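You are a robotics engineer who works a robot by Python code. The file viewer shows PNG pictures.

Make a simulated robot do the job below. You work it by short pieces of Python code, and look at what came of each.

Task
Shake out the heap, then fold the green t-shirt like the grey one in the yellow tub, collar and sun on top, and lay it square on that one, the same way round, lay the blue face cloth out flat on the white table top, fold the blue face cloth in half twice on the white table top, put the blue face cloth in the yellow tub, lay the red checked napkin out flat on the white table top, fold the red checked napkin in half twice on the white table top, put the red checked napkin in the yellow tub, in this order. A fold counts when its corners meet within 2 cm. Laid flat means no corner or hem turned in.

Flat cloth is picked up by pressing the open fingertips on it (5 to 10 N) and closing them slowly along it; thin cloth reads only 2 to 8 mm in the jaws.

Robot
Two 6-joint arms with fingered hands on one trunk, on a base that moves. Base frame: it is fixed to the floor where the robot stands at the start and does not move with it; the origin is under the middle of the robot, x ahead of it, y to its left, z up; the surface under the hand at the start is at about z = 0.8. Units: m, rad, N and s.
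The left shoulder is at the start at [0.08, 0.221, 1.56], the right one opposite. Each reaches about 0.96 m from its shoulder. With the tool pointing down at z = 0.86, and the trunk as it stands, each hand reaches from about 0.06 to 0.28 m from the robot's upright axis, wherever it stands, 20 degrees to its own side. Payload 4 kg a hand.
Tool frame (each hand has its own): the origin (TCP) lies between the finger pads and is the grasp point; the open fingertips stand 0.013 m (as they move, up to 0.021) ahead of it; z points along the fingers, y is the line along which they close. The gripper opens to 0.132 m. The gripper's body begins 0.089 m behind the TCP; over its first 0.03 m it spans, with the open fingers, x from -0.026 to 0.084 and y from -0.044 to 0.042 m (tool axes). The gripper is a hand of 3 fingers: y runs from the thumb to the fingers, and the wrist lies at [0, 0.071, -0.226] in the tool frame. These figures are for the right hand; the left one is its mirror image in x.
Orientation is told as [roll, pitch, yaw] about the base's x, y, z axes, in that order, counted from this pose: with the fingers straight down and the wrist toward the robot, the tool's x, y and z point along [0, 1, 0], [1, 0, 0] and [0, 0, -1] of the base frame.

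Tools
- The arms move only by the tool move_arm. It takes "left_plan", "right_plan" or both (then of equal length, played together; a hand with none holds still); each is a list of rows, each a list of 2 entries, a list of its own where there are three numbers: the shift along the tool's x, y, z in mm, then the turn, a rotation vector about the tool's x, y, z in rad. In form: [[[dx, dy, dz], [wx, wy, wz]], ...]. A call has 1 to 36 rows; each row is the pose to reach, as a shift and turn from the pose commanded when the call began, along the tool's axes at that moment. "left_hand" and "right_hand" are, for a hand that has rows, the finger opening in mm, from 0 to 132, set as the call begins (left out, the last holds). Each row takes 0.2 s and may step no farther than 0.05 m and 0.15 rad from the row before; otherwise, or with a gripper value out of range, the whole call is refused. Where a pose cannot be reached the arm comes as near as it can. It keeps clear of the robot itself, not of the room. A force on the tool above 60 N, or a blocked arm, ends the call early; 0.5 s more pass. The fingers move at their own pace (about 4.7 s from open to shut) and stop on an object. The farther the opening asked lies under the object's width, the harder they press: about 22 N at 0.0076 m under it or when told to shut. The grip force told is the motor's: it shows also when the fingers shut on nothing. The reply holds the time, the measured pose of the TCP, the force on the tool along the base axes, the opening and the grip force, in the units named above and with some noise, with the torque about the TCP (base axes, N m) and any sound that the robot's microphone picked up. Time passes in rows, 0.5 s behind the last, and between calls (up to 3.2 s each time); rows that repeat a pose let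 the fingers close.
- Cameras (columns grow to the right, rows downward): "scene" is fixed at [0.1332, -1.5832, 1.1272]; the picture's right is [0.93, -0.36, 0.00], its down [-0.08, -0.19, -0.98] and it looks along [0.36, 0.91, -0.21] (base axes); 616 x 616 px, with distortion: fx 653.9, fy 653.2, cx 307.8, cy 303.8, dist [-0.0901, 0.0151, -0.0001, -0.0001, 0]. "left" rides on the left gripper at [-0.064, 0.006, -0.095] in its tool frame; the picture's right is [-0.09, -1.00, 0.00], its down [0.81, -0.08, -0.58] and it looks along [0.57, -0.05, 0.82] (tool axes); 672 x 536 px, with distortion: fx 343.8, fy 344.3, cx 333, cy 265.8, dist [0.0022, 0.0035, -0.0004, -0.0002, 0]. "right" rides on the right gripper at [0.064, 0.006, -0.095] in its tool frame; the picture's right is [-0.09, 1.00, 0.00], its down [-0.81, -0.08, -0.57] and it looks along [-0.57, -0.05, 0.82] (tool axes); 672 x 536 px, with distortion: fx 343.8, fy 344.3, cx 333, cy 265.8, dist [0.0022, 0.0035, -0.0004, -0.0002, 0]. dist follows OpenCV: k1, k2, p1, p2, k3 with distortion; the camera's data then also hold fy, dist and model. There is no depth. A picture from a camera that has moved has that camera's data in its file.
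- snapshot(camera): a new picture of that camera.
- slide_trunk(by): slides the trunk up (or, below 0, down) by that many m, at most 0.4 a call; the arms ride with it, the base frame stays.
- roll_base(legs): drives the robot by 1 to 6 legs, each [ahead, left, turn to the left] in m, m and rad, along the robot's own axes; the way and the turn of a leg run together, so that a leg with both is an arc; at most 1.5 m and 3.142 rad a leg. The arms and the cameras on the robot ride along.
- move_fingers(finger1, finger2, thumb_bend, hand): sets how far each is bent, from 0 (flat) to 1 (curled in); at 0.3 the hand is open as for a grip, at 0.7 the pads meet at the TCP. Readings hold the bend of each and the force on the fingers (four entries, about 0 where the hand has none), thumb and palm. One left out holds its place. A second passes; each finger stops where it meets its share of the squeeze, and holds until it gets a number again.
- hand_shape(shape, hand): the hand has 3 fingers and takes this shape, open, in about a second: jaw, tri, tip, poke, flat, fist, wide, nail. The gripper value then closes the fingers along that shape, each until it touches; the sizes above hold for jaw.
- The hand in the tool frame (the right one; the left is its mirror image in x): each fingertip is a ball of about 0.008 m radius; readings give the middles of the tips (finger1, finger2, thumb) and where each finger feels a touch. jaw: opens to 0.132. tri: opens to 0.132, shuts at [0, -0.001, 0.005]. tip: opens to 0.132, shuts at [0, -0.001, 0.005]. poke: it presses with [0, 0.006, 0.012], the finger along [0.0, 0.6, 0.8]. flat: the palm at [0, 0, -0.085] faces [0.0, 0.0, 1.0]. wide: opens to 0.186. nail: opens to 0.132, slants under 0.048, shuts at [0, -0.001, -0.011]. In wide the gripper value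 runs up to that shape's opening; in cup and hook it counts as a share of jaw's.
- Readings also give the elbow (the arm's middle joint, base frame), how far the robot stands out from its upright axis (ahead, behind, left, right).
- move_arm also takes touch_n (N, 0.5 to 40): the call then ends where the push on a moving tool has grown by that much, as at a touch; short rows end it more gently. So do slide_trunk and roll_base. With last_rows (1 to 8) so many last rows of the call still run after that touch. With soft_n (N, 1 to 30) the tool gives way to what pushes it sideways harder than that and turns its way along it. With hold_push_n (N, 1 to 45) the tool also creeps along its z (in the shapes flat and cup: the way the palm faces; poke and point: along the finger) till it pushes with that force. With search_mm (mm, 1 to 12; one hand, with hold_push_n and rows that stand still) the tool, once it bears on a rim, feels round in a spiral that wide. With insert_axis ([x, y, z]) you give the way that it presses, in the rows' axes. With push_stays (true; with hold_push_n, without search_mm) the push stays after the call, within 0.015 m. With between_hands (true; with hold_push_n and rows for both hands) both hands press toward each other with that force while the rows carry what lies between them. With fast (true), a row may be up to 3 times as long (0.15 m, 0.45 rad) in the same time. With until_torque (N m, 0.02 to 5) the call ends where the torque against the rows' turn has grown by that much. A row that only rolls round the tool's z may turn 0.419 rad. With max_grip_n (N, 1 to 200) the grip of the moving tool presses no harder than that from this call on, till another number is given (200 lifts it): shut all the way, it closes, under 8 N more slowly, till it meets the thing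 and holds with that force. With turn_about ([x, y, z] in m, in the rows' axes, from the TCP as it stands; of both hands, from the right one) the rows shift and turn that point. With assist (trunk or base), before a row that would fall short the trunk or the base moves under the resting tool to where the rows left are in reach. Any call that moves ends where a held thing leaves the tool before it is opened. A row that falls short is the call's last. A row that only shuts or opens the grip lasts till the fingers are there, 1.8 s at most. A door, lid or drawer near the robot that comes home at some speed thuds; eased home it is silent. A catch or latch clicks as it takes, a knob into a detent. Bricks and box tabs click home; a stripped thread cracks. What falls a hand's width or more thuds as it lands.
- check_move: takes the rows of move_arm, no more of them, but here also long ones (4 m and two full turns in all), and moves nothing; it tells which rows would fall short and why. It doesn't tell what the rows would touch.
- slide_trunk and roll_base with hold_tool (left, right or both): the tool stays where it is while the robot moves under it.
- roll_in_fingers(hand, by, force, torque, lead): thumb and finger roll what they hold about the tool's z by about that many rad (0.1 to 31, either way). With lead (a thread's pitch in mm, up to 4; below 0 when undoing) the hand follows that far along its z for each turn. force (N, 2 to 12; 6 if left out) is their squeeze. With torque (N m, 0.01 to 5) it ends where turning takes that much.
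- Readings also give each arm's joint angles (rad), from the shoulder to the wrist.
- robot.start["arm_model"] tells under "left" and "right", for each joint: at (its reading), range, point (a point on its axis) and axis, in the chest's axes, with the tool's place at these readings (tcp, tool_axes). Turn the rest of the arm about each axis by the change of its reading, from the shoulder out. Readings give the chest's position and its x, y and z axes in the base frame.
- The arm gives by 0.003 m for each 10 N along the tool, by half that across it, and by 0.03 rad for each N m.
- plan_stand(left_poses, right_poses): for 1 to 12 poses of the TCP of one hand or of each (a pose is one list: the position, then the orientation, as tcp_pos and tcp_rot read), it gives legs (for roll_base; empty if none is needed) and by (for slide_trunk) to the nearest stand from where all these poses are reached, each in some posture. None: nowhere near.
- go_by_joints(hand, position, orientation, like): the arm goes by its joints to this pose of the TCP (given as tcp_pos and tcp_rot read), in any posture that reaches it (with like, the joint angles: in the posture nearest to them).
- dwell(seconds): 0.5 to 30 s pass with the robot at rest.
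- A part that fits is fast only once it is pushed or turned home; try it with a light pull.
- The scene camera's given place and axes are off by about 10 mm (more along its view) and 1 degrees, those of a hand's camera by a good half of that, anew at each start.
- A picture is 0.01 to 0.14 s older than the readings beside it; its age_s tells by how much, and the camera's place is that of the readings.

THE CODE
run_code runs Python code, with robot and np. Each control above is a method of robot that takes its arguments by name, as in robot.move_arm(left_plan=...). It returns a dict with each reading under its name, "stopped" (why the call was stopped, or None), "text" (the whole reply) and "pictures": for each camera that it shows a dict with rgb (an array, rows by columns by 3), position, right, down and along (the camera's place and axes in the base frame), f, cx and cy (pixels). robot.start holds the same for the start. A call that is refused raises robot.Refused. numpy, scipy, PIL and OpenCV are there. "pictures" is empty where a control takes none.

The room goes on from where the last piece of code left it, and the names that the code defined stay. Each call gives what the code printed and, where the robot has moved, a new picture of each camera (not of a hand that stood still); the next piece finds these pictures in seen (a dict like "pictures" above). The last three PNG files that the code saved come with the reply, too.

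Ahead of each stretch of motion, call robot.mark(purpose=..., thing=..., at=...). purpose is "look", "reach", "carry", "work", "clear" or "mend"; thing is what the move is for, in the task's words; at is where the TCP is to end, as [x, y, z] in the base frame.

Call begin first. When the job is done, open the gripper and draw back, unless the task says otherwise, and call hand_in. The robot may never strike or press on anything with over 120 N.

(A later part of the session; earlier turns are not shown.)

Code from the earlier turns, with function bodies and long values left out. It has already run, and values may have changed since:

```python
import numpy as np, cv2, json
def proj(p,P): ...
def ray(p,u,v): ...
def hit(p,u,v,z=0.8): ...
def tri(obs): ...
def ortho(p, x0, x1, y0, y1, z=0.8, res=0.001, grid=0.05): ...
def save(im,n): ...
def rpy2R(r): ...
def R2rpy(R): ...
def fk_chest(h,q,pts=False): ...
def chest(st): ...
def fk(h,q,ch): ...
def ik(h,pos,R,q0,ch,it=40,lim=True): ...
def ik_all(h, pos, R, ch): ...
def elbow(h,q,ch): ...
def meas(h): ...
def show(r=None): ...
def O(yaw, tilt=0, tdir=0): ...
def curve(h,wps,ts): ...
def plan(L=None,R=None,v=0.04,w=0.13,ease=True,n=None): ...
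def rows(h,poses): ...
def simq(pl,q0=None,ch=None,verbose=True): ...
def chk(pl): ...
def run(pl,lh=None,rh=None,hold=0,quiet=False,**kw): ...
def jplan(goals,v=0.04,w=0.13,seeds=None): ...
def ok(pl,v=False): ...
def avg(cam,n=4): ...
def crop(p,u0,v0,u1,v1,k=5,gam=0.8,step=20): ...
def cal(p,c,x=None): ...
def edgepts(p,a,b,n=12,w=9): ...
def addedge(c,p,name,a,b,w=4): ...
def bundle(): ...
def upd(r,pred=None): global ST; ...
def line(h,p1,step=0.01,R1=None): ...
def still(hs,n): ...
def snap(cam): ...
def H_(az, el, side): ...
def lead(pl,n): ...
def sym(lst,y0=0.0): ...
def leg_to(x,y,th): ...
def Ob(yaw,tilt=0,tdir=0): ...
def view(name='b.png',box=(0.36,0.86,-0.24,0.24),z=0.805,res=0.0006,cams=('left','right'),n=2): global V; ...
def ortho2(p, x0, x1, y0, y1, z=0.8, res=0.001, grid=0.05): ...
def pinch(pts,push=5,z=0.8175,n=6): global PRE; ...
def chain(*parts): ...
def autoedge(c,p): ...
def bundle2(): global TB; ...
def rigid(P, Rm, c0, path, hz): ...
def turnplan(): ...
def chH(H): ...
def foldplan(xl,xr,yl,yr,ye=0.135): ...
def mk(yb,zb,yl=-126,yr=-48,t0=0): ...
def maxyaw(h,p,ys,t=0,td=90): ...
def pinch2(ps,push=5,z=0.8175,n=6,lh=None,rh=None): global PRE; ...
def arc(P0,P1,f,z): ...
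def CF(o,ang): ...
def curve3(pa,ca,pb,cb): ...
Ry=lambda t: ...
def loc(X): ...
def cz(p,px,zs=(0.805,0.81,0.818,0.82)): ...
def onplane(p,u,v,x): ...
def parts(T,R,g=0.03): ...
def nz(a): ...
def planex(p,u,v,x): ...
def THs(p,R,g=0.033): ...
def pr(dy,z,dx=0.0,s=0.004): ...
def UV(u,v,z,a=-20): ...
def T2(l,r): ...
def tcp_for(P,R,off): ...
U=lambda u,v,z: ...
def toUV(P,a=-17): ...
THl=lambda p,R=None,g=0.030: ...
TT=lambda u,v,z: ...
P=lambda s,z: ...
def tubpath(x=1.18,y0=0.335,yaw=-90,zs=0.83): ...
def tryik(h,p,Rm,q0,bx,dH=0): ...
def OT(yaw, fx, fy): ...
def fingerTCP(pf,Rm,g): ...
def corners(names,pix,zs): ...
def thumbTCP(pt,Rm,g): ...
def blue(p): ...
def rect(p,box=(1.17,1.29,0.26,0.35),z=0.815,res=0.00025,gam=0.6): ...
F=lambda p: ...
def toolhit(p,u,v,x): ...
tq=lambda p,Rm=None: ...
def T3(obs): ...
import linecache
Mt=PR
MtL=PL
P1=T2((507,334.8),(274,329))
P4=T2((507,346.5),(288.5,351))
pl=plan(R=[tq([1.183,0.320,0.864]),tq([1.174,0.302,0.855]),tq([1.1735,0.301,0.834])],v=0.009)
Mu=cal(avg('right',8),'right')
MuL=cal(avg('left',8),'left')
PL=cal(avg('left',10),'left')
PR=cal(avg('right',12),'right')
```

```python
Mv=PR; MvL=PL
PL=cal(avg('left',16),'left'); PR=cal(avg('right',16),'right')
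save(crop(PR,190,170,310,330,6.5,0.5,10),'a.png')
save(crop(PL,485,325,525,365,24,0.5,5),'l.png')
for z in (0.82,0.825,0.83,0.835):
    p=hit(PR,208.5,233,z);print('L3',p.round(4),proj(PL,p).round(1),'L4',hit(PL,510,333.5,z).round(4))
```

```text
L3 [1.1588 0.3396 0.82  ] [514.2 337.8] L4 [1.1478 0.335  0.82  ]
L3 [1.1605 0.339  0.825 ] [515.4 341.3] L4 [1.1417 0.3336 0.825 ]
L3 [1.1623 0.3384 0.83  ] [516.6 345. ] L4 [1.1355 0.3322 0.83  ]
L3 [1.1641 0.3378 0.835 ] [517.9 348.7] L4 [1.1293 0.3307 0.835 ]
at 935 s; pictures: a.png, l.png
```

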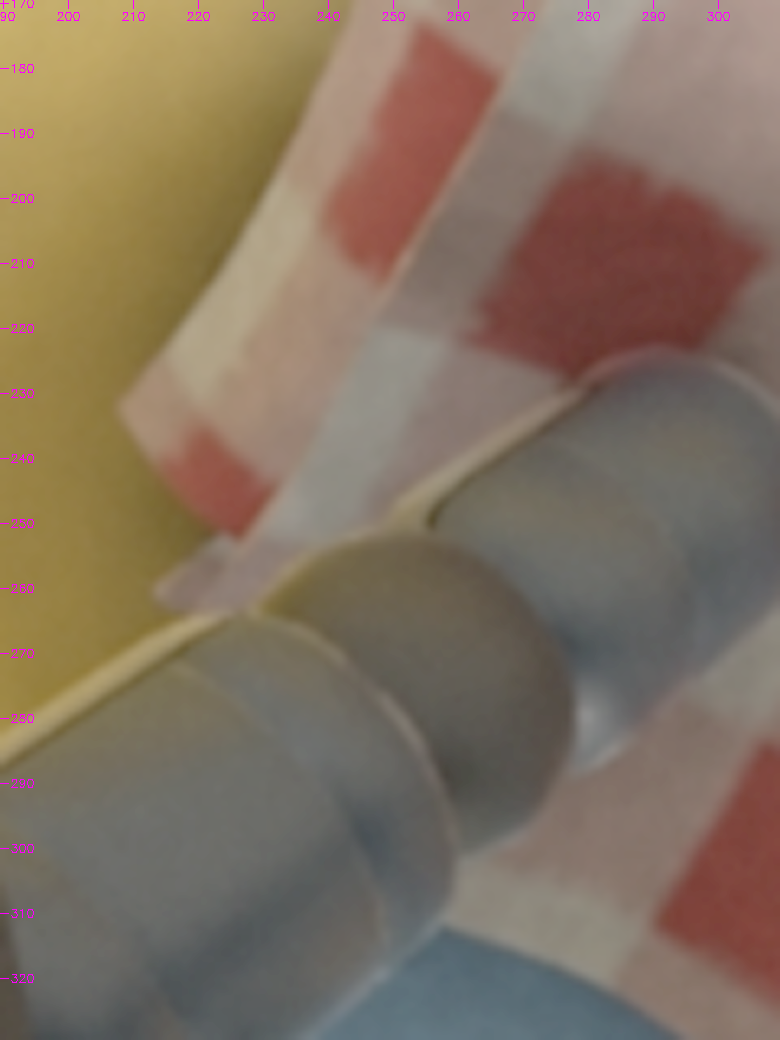

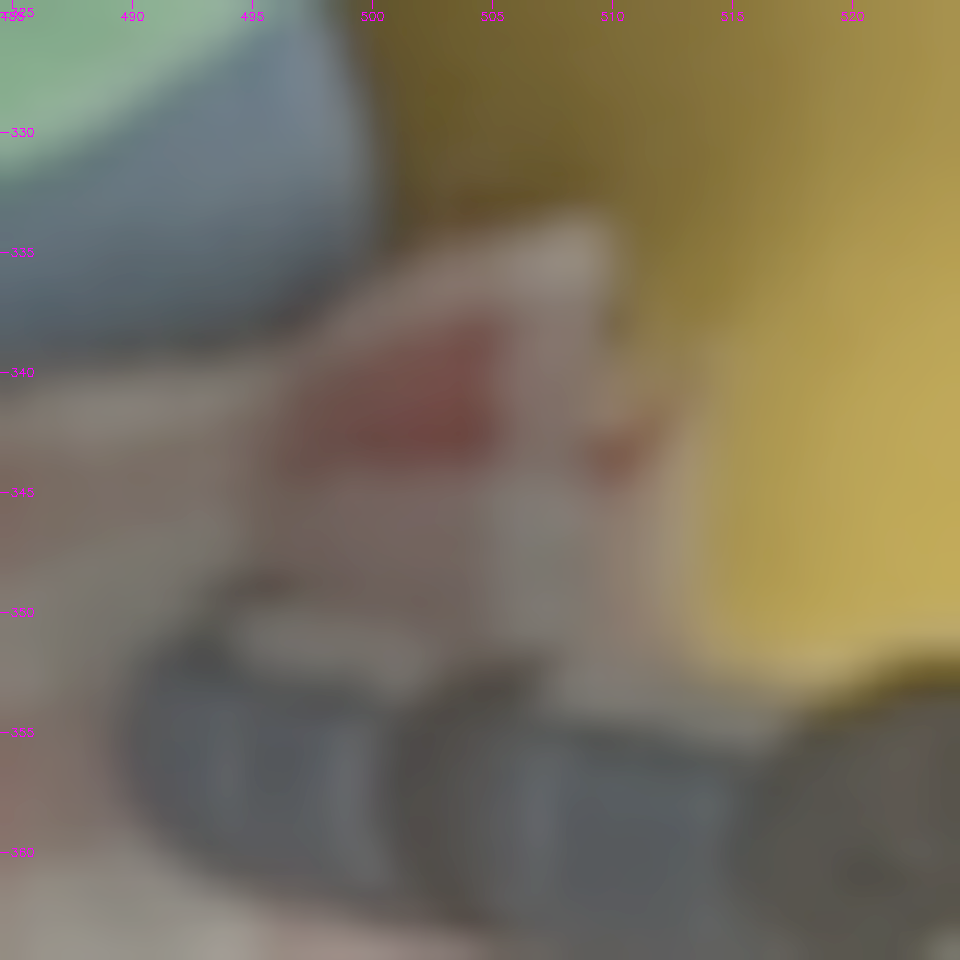

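```python
Mv=PR; MvL=PL
r=run(plan(R=[tq([1.1625,0.309,0.834])],v=0.003))
PL=cal(avg('left',10),'left'); PR=cal(avg('right',12),'right')
save(np.vstack([rect(p,box=(1.09,1.29,0.28,0.36),z=0.83,res=0.00017,gam=0.6)[:470,:1170] for p in (Mv,PR)]),'a.png')
save(np.hstack([crop(p,470,315,525,400,9,0.6,10) for p in (MvL,PL)]),'l.png')
```

```text
t 935.9 stopped: None base [0.8205, -0.4089, 1.567] H 1.3824
  left [0.7838, 0.2203, 1.0698] [-1.000e-01  2.000e-01 -1.182e+02] F [0.3, 0.0, -0.1] gap 0.1312 gf 0.1 [0.0, 0.1, 0.0, 0.0, 0.0, 0.1] q [-0.29  0.57  0.    1.77  0.13 -1.64  3.  ]
  right [1.168, 0.2987, 0.8387] [ 13.3  -7.2 -61.1] F [0.3, -1.2, 1.7] gap 0.1022 gf 0.1 [0.0, 0.0, 0.1, 0.1, 0.0, 0.0] q [ 0.17  0.56  0.    1.08  0.23 -1.06  2.31]
at 936 s; pictures: scene, right, a.png, l.png
```

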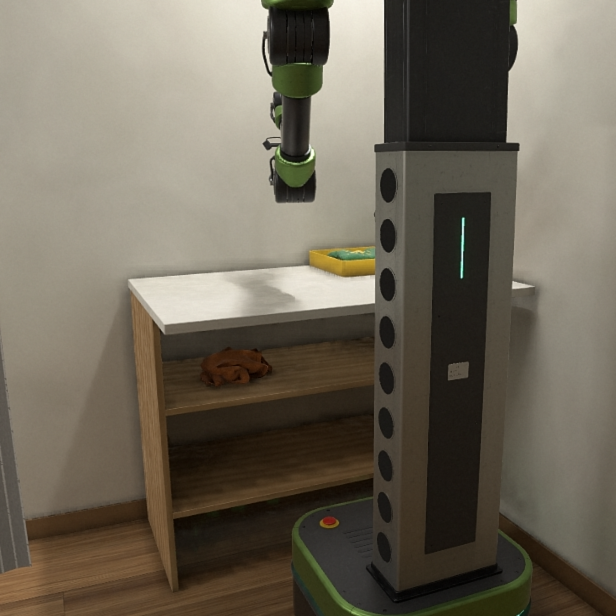

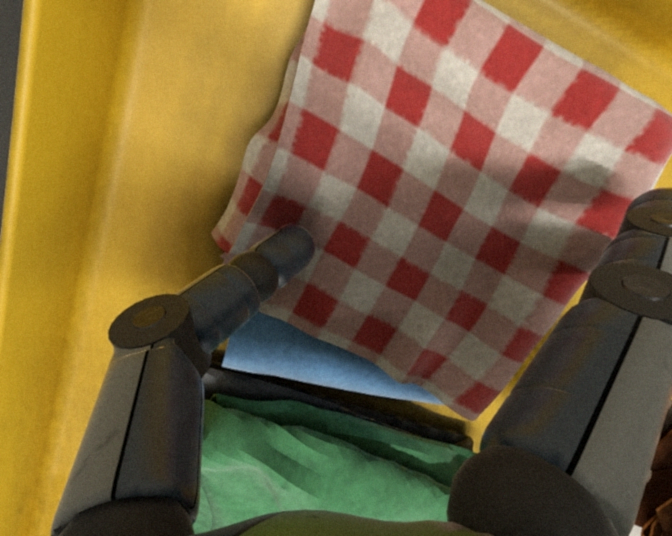

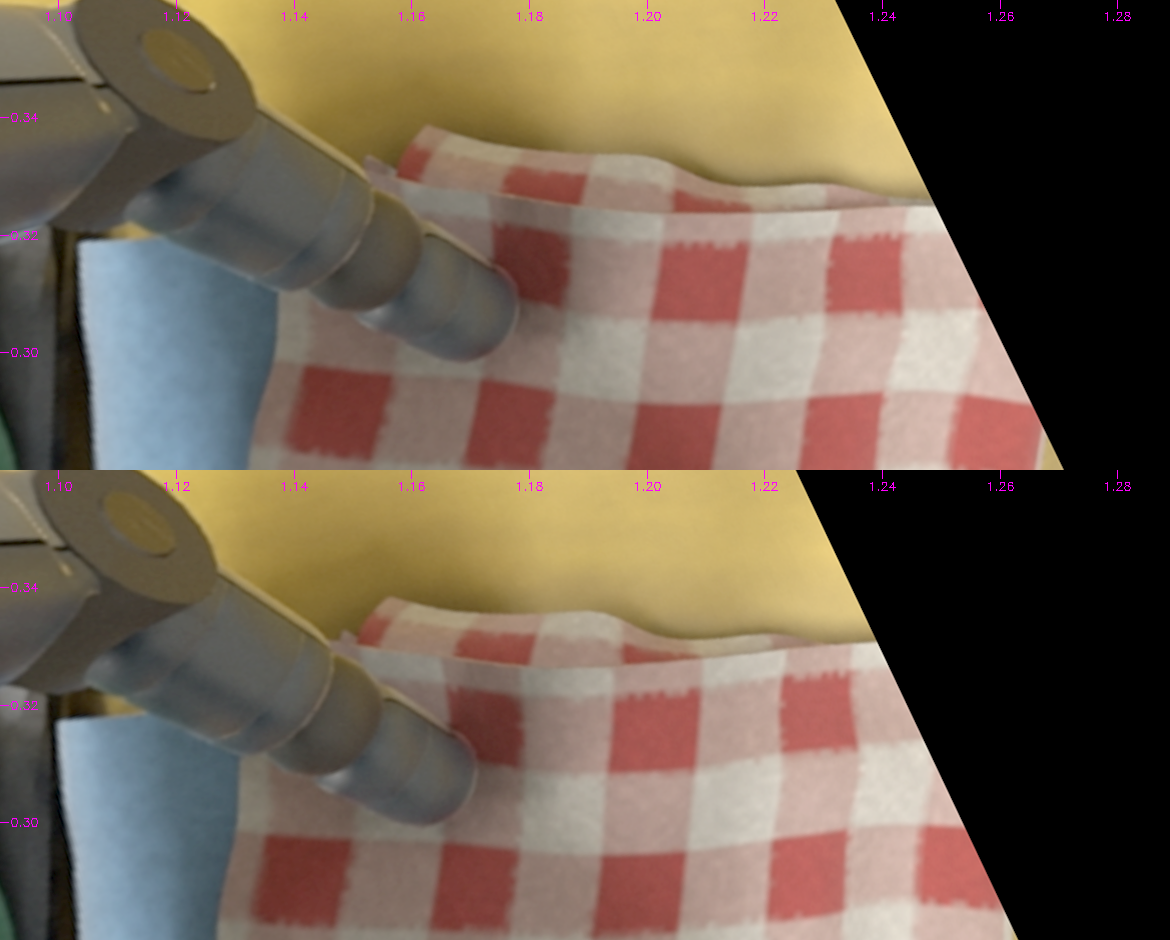

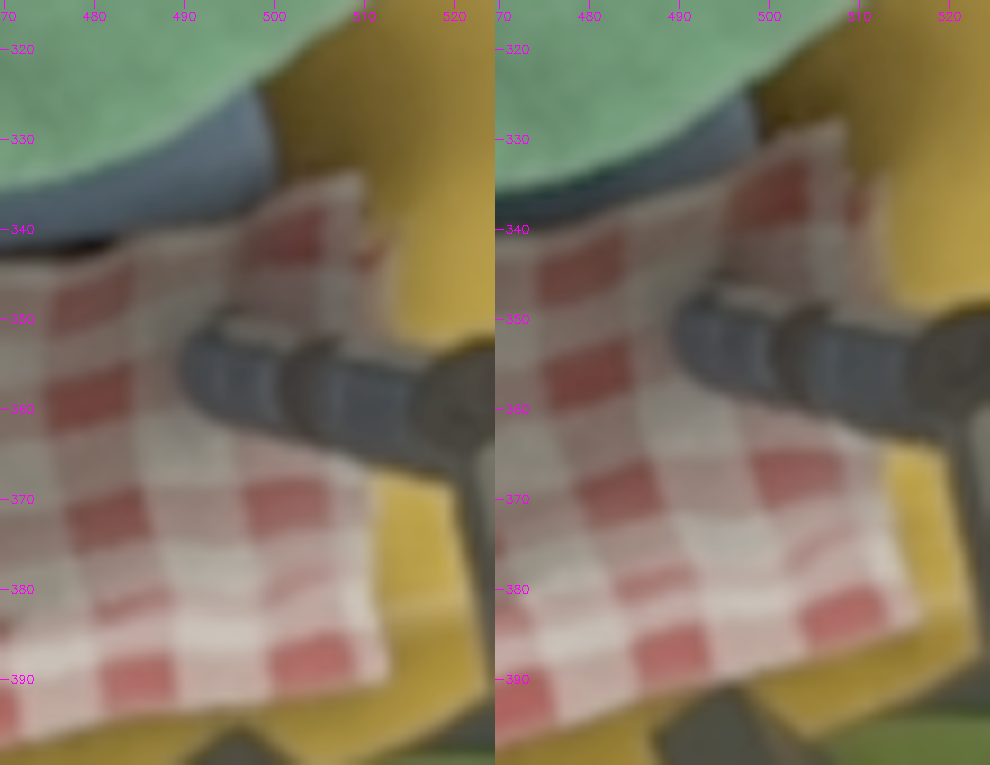

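```python
Mw=PR; MwL=PL
robot.mark(purpose="clear",thing="red checked napkin",at=[float(x) for x in tq([1.194,0.343,0.858])[0]])
pl=plan(R=[tq([1.163,0.309,0.848]),tq([1.175,0.325,0.860]),tq([1.194,0.343,0.858])],v=0.009)
r=run(pl)
PL=cal(avg('left',14),'left'); PR=cal(avg('right',16),'right')
save(rect(PR,box=(1.09,1.29,0.17,0.35),z=0.83,res=0.00018,gam=0.65),'a.png')
save(crop(PR,240,240,360,390,7,0.55,10),'b.png')
save(crop(PL,485,320,525,362,22,0.55,5),'l.png')
```

```text
t 938.0 stopped: None base [0.8205, -0.4089, 1.567] H 1.3824
  left [0.7839, 0.2203, 1.0698] [-1.000e-01  2.000e-01 -1.182e+02] F [0.4, -0.1, 0.0] gap 0.1312 gf 0.0 [0.0, 0.1, 0.0, 0.1, 0.1, 0.0] q [-0.29  0.57  0.    1.77  0.13 -1.64  3.  ]
  right [1.1989, 0.3321, 0.8631] [ 12.8  -7.5 -60.5] F [-0.7, -0.9, 0.8] gap 0.1028 gf 0.0 [0.0, 0.0, 0.0, 0.0, 0.0, 0.0] q [ 0.21  0.7   0.    0.9   0.27 -1.06  2.25]
at 938 s; pictures: scene, right, a.png, b.png, l.png
```

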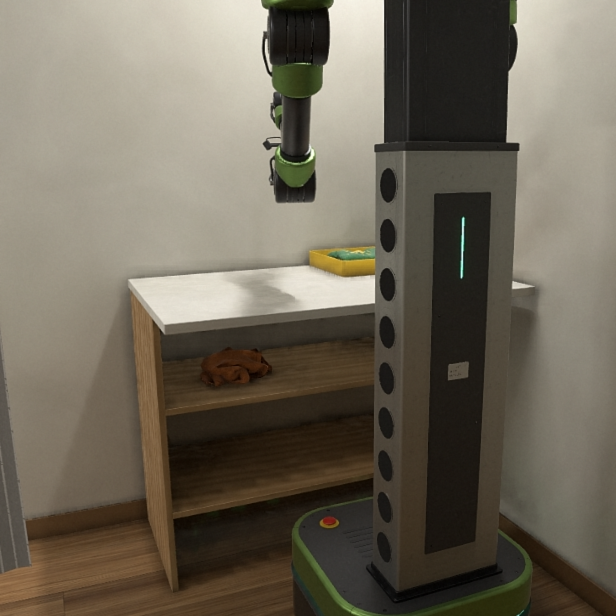

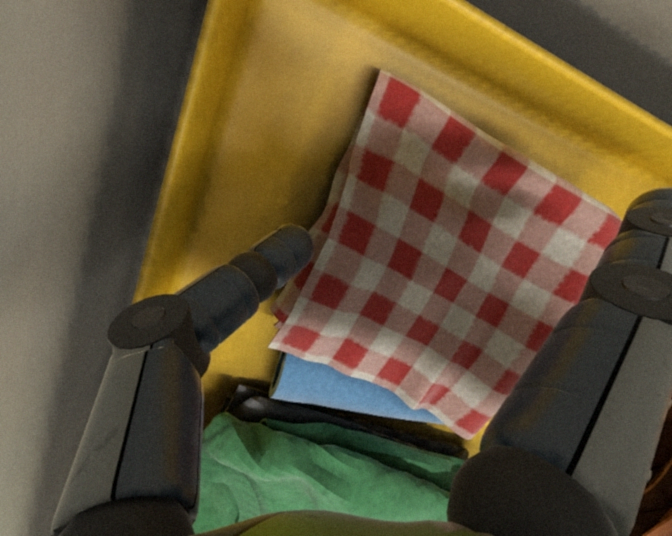

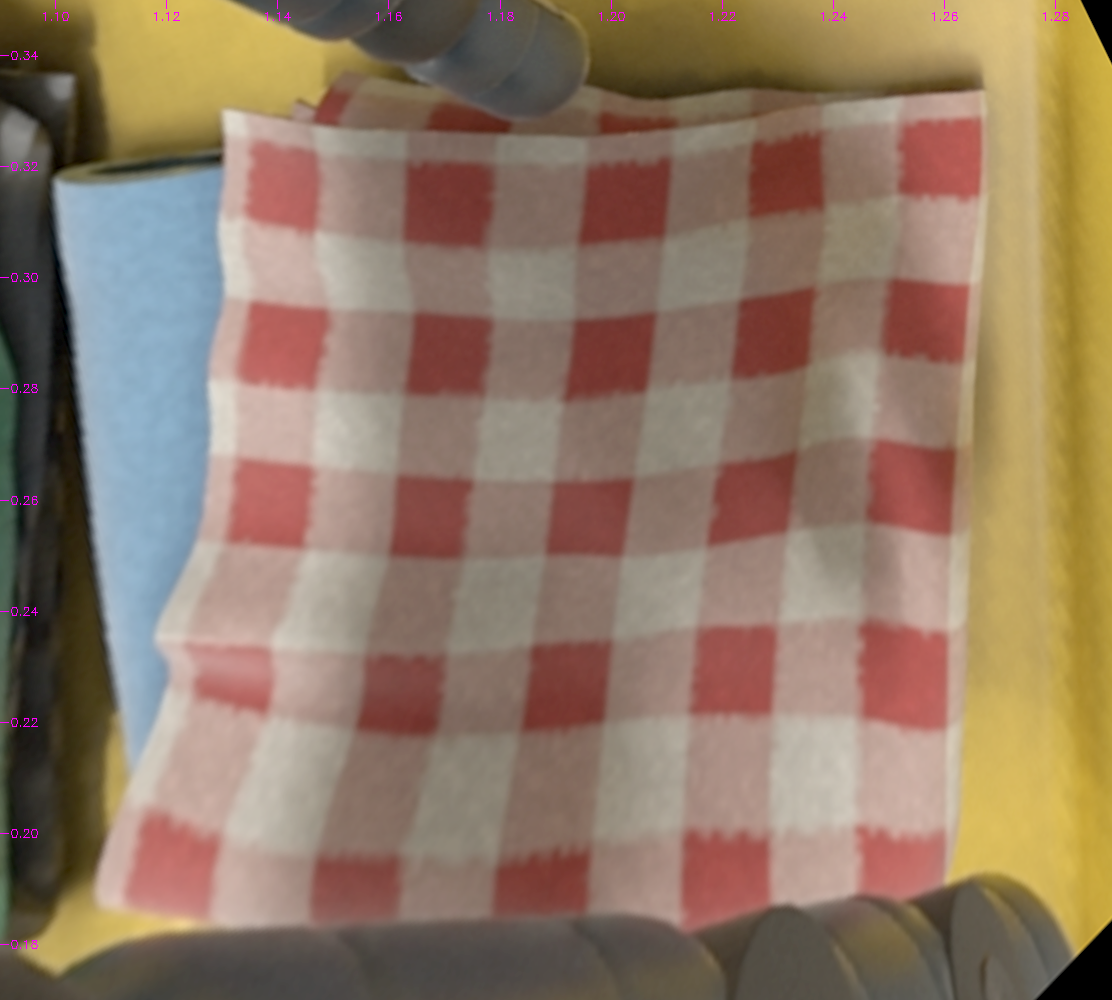

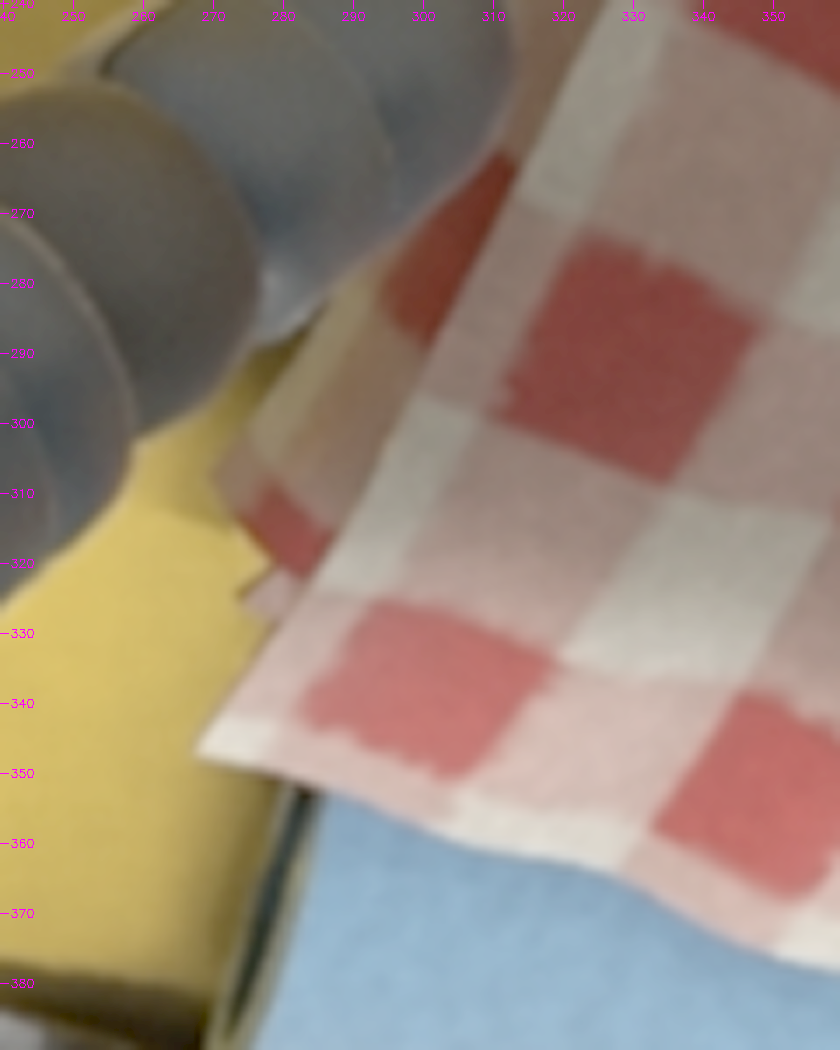

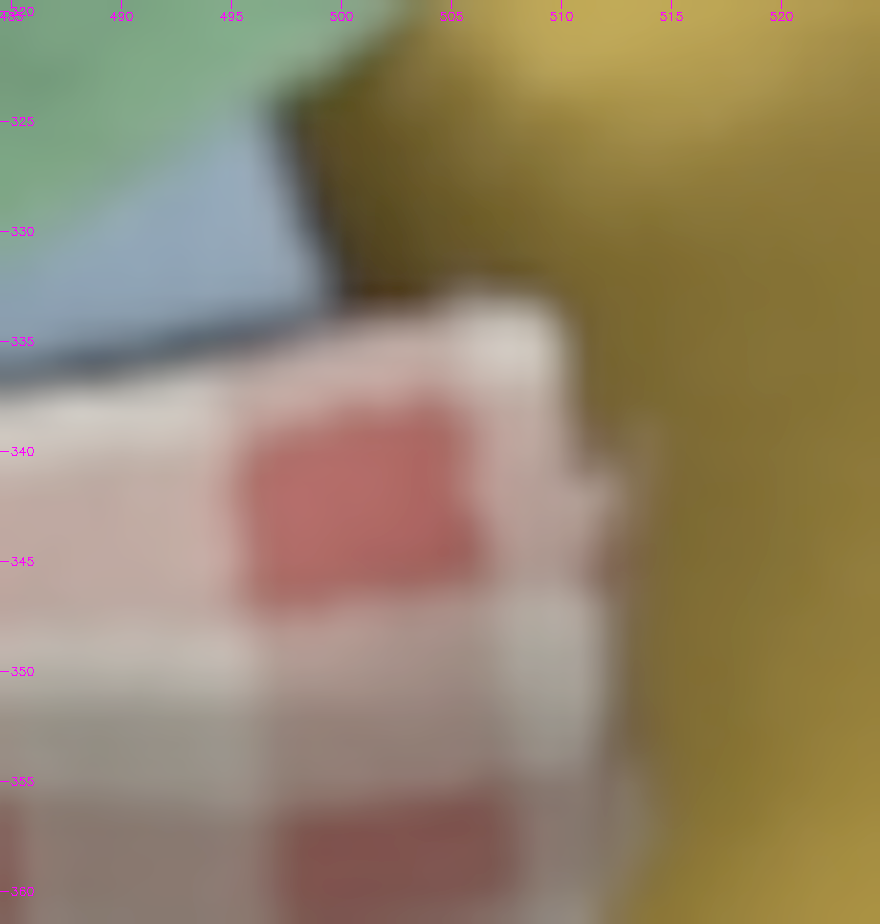

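```python
Mx=PR; MxL=PL
A4=T2((510,333),(267.3,347)); A3=T2((514.3,338.7),(269.5,307)); A2=T2((511.5,341),(273.5,325))
print('L4',A4,'L3',A3,'L2 ridge',A2)
d=A4[0]-A3[0];print(np.linalg.norm(d[:2]),np.linalg.norm(d))
print('L1 was',proj(PL,np.array([1.138,0.328,0.827])),proj(PR,np.array([1.138,0.328,0.827])))
```

```text
L4 (array([1.1317, 0.3313, 0.8324]), np.float64(0.9)) L3 (array([1.1511, 0.3373, 0.8278]), np.float64(0.2)) L2 ridge (array([1.146 , 0.3321, 0.8342]), np.float64(1.4))
0.020306649157357384 0.020821143100223958
L1 was [506.00155517 333.8498902 ] [277.50064066 332.85949145]
at 938 s; pictures: none, as the robot has not moved
```

```python
a=np.array([1.139,0.305,0.8348]); b=a+np.array([0.0055,0.0025,0])
robot.mark(purpose="mend",thing="red checked napkin",at=[float(x) for x in tq(b)[0]])
pl=plan(R=[tq([1.165,0.322,0.860]),tq([1.141,0.306,0.852]),tq(a)],v=0.010)
r=run(pl,quiet=True)
My=cal(avg('right',8),'right'); MyL=cal(avg('left',8),'left')
r=run(plan(R=[tq(b)],v=0.0025))
PL=cal(avg('left',10),'left'); PR=cal(avg('right',12),'right')
save(np.vstack([rect(p,box=(1.09,1.29,0.28,0.36),z=0.83,res=0.00017,gam=0.6)[:470,:1170] for p in (Mx,My,PR)]),'a.png')
save(np.hstack([crop(p,480,315,525,395,8,0.6,10) for p in (MxL,MyL,PL)]),'l.png')
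```

```text
t 942.0 stopped: None base [0.8205, -0.4089, 1.567] H 1.3824
  left [0.7837, 0.2203, 1.0698] [-1.000e-01  2.000e-01 -1.182e+02] F [0.2, -0.1, -0.1] gap 0.1312 gf 0.0 [0.0, 0.0, 0.0, 0.0, 0.1, 0.1] q [-0.29  0.57  0.    1.77  0.13 -1.64  3.  ]
  right [1.1499, 0.2965, 0.8404] [ 13.   -7.3 -60.6] F [-0.9, -1.1, 1.2] gap 0.1028 gf 0.1 [0.1, 0.0, 0.0, 0.0, 0.1, 0.1] q [ 0.14  0.54  0.    1.11  0.22 -1.08  2.34]
at 942 s; pictures: scene, right, a.png, l.png
```

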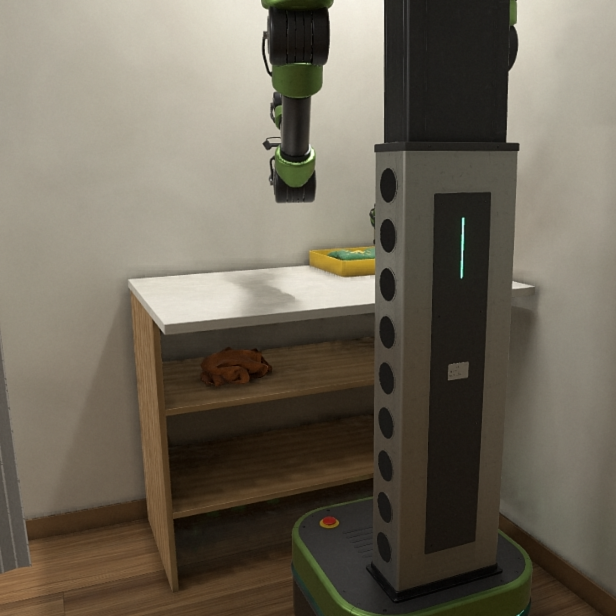

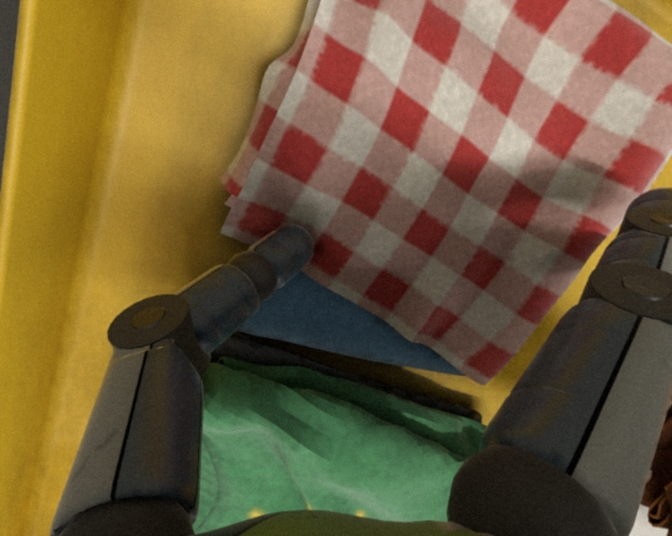

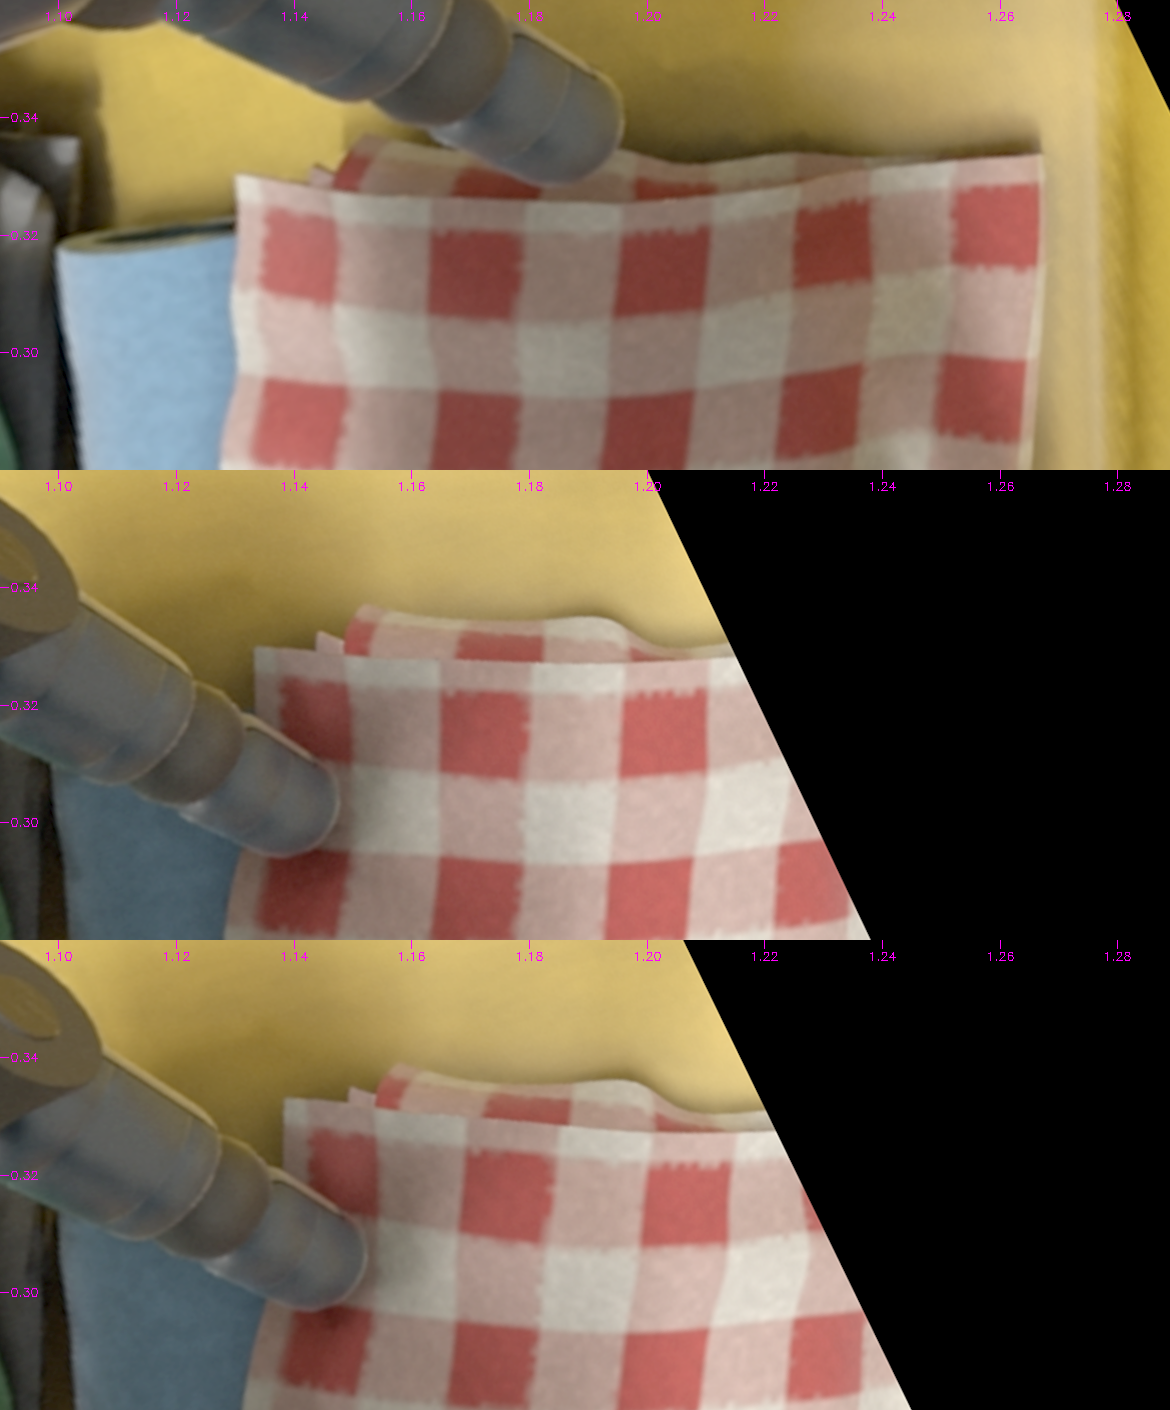

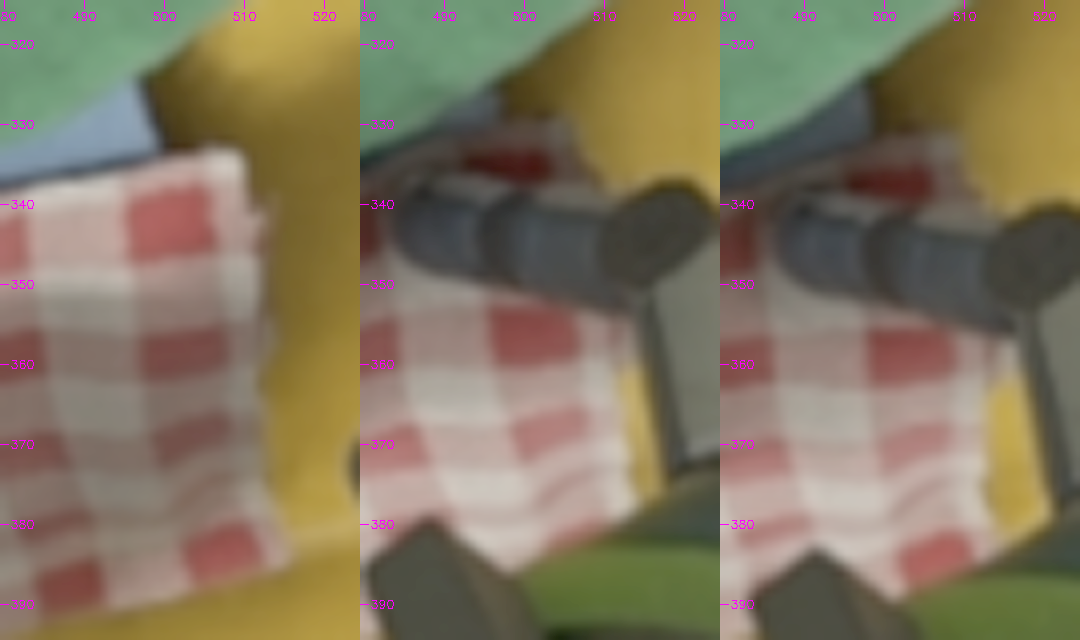

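```python
Mz=PR; MzL=PL
robot.mark(purpose="mend",thing="red checked napkin",at=[float(x) for x in tq([1.205,0.345,0.862])[0]])
pl=plan(R=[tq([1.145,0.3075,0.848]),tq([1.170,0.325,0.862]),tq([1.205,0.345,0.862])],v=0.011)
r=run(pl)
PL=cal(avg('left',14),'left'); PR=cal(avg('right',16),'right')
save(rect(PR,box=(1.09,1.29,0.17,0.35),z=0.83,res=0.00018,gam=0.65),'a.png')
save(np.hstack([crop(PR,245,270,325,390,6,0.55,10),crop(PR,340,60,420,180,6,0.55,10)]),'b.png')
save(crop(PL,475,320,525,400,12,0.55,5),'l.png')
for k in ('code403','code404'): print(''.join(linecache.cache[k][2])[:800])
```

```text
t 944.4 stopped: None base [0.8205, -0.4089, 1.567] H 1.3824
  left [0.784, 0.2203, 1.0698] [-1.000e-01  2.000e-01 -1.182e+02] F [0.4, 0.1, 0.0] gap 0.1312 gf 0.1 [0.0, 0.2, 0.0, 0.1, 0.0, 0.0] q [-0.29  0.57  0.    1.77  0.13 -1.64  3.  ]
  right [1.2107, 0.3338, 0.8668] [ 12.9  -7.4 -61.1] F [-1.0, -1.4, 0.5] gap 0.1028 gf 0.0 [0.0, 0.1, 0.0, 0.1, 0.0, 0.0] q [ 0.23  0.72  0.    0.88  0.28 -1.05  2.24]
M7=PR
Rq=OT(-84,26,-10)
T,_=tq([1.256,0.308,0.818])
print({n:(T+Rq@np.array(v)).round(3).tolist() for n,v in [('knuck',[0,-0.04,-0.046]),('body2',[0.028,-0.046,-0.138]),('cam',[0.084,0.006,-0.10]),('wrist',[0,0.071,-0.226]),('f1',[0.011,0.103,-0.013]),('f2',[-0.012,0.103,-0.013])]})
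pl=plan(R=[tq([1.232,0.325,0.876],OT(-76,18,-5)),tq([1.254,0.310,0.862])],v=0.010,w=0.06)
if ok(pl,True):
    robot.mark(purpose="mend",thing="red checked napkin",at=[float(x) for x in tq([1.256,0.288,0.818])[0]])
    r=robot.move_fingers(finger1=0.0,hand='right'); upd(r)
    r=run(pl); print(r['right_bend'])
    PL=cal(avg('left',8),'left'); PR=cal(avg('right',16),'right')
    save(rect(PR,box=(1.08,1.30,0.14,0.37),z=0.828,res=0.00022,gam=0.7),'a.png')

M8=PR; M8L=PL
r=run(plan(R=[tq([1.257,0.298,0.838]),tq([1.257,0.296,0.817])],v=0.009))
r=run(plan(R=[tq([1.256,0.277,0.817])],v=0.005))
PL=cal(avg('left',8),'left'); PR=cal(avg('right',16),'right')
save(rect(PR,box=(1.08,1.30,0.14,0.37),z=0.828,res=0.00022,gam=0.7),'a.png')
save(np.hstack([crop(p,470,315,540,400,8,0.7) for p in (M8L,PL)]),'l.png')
at 944 s; pictures: scene, right, a.png, b.png, l.png
```

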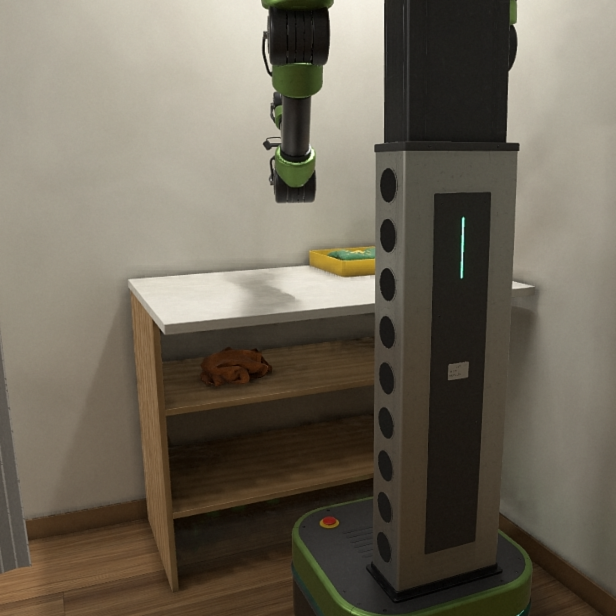

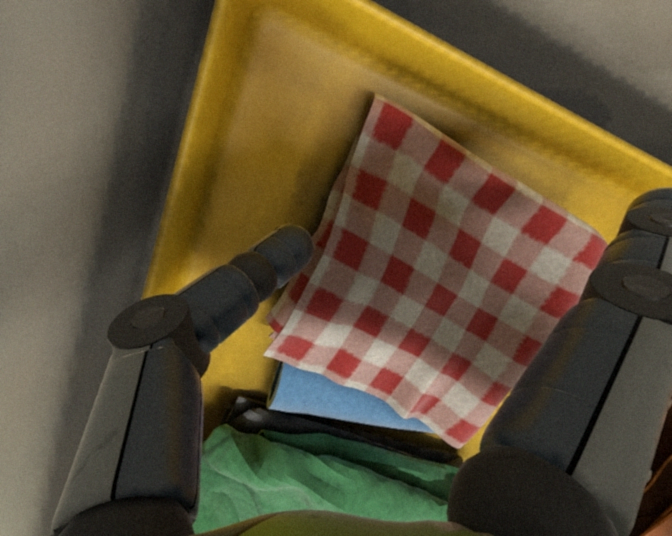

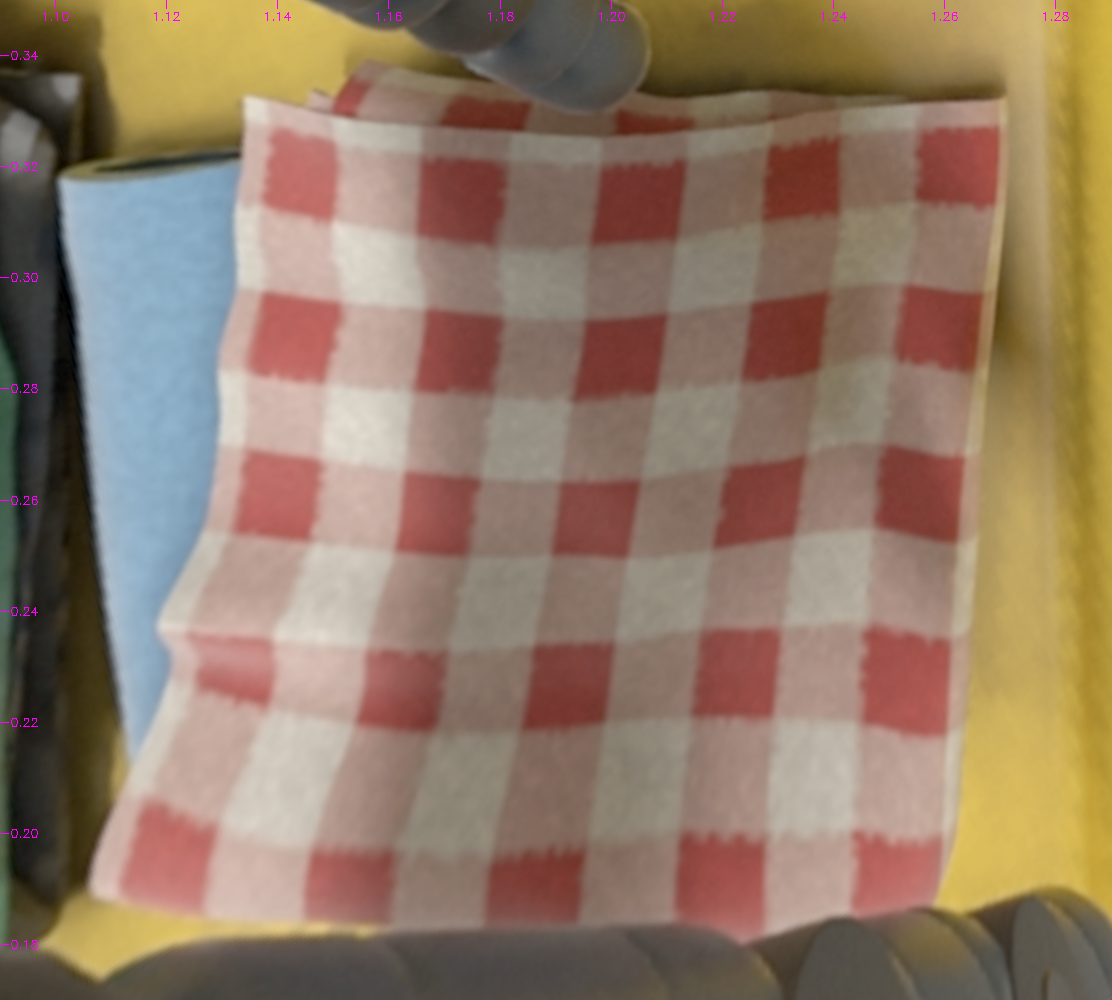

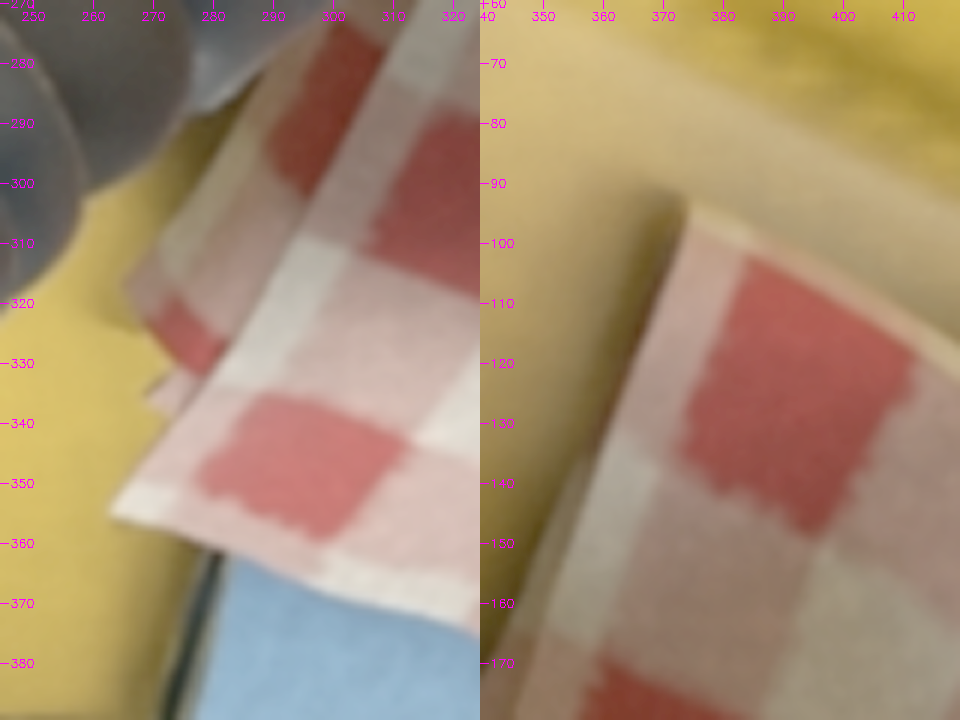

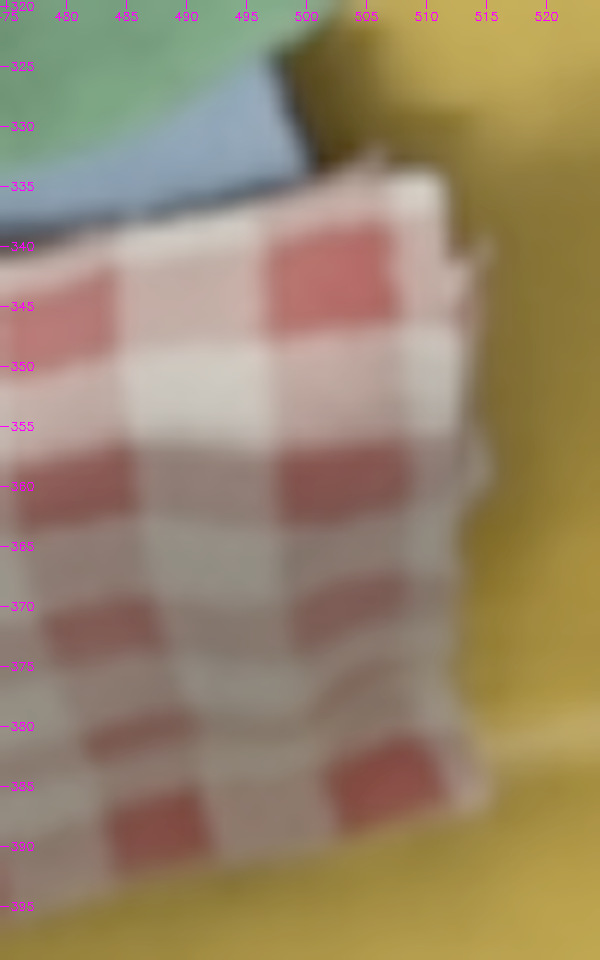

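```python
N1=PR; N1L=PL
A4=T2((511.5,333.5),(262.5,355)); A3=T2((515.5,339),(264.5,317)); A2=T2((513,341.3),(268.5,335.5))
print('L4',A4,'L3',A3,'L2 ridge',A2)
for z in (0.822,0.825,0.828): p=hit(PL,506.5,331.5,z);print('L1',p.round(4),proj(PR,p).round(1),np.linalg.norm((p-A3[0])[:2]).round(4))
d=A4[0]-A3[0];print(np.linalg.norm(d[:2]),np.linalg.norm(d))
print('apex',T2((515.5,387.3),(374,93)))
for a,b in [((512,387),(384,101)),((511,380.5),(373,134)),((501.5,383),(395,150)),((502.5,389.5),(413,119)),((492.5,391),(441,138)),((491.5,384.5),(423,168))]: print(T2(a,b))
print(hit(PR,367,92,0.805))
```

```text
L4 (array([1.1348, 0.3334, 0.8313]), np.float64(0.6)) L3 (array([1.154 , 0.3391, 0.8264]), np.float64(0.0)) L2 ridge (array([1.1485, 0.334 , 0.8333]), np.float64(1.1))
L1 [1.1396 0.3303 0.822 ] [271.5 339.4] 0.0169
L1 [1.1359 0.3295 0.825 ] [270.3 348.3] 0.0204
L1 [1.1323 0.3287 0.828 ] [269.1 357.4] 0.0241
0.02002823007656932 0.020618923347255454
apex (array([1.2722, 0.3309, 0.8226]), np.float64(1.8))
(array([1.2713, 0.3256, 0.8216]), np.float64(0.7))
(array([1.2569, 0.3251, 0.8201]), np.float64(2.2))
(array([1.2551, 0.3115, 0.8213]), np.float64(0.8))
(array([1.2699, 0.3106, 0.8232]), np.float64(0.6))
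(array([1.268 , 0.295 , 0.8234]), np.float64(0.3))
(array([1.253 , 0.2959, 0.8218]), np.float64(0.5))
[1.27402113 0.33201391 0.805     ]
at 944 s; pictures: none, as the robot has not moved
```

```python
import cv2
def samp(p,P):
    uv=np.array([proj(p,q) for q in P],np.float32)
    im=np.asarray(p['rgb'],np.float32)
    g=im[...,1]/(im[...,0]+1)
    return cv2.remap(g,uv[:,0:1],uv[:,1:2],cv2.INTER_LINEAR).ravel()
def height(x,y,pa,pb,h=0.012):
    gx,gy=np.meshgrid(np.linspace(-h,h,11),np.linspace(-h,h,11));gx=gx.ravel();gy=gy.ravel();best=(-1,0,0)
    for s in (-0.35,-0.2,-0.1,0,0.1):
        for z in np.arange(0.816,0.846,0.001):
            P=np.c_[x+gx,y+gy,z+s*gx];a=samp(pa,P);b=samp(pb,P);c=np.corrcoef(a,b)[0,1]
            if c>best[0]:best=(round(c,2),round(z,3),s)
    return best
for y in (0.312,0.295):
    print(y,[(x,)+tuple(float(v) for v in height(x,y,N1,N1L)) for x in (1.15,1.17,1.19,1.21,1.23,1.25)])
```

```text
0.312 [(1.15, 0.95, 0.834, 0.1), (1.17, 0.95, 0.837, 0.0), (1.19, 0.93, 0.837, -0.1), (1.21, 0.92, 0.833, -0.2), (1.23, 0.7, 0.828, -0.35), (1.25, 0.72, 0.821, -0.2)]
0.295 [(1.15, 0.96, 0.832, 0.0), (1.17, 0.93, 0.833, 0.0), (1.19, 0.9, 0.833, 0.0), (1.21, 0.91, 0.832, -0.35), (1.23, 0.9, 0.828, -0.2), (1.25, 0.93, 0.824, 0.0)]
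at 944 s; pictures: none, as the robot has not moved
```

```python
a=np.array([1.196,0.298,0.8392]); b=a+np.array([0.005,-0.001,0])
robot.mark(purpose="mend",thing="red checked napkin",at=[float(x) for x in tq(b)[0]])
pl=plan(R=[tq([1.198,0.312,0.860]),tq([1.196,0.299,0.850]),tq(a)],v=0.009)
r=run(pl,quiet=True)
N2=cal(avg('right',8),'right'); N2L=cal(avg('left',8),'left')
r=run(plan(R=[tq(b)],v=0.0025))
PL=cal(avg('left',10),'left'); PR=cal(avg('right',12),'right')
save(np.vstack([rect(p,box=(1.09,1.29,0.28,0.36),z=0.83,res=0.00017,gam=0.6)[:470,:1170] for p in (N1,N2,PR)]),'a.png')
save(np.hstack([crop(p,490,322,525,362,10,0.6,5) for p in (N1L,N2L,PL)]),'l.png')
```

```text
t 948.0 stopped: None base [0.8205, -0.4089, 1.567] H 1.3824
  left [0.7839, 0.2203, 1.0698] [-1.000e-01  2.000e-01 -1.182e+02] F [0.2, 0.2, 0.1] gap 0.1312 gf 0.1 [0.0, 0.1, 0.0, 0.0, 0.0, 0.0] q [-0.29  0.57  0.    1.77  0.13 -1.64  3.  ]
  right [1.2068, 0.2861, 0.8448] [ 13.1  -7.5 -60.7] F [-1.2, -1.3, 1.1] gap 0.1028 gf 0.0 [0.1, 0.0, 0.1, 0.1, 0.0, 0.0] q [ 0.24  0.55  0.    1.12  0.27 -1.12  2.24]
at 948 s; pictures: scene, right, a.png, l.png
```

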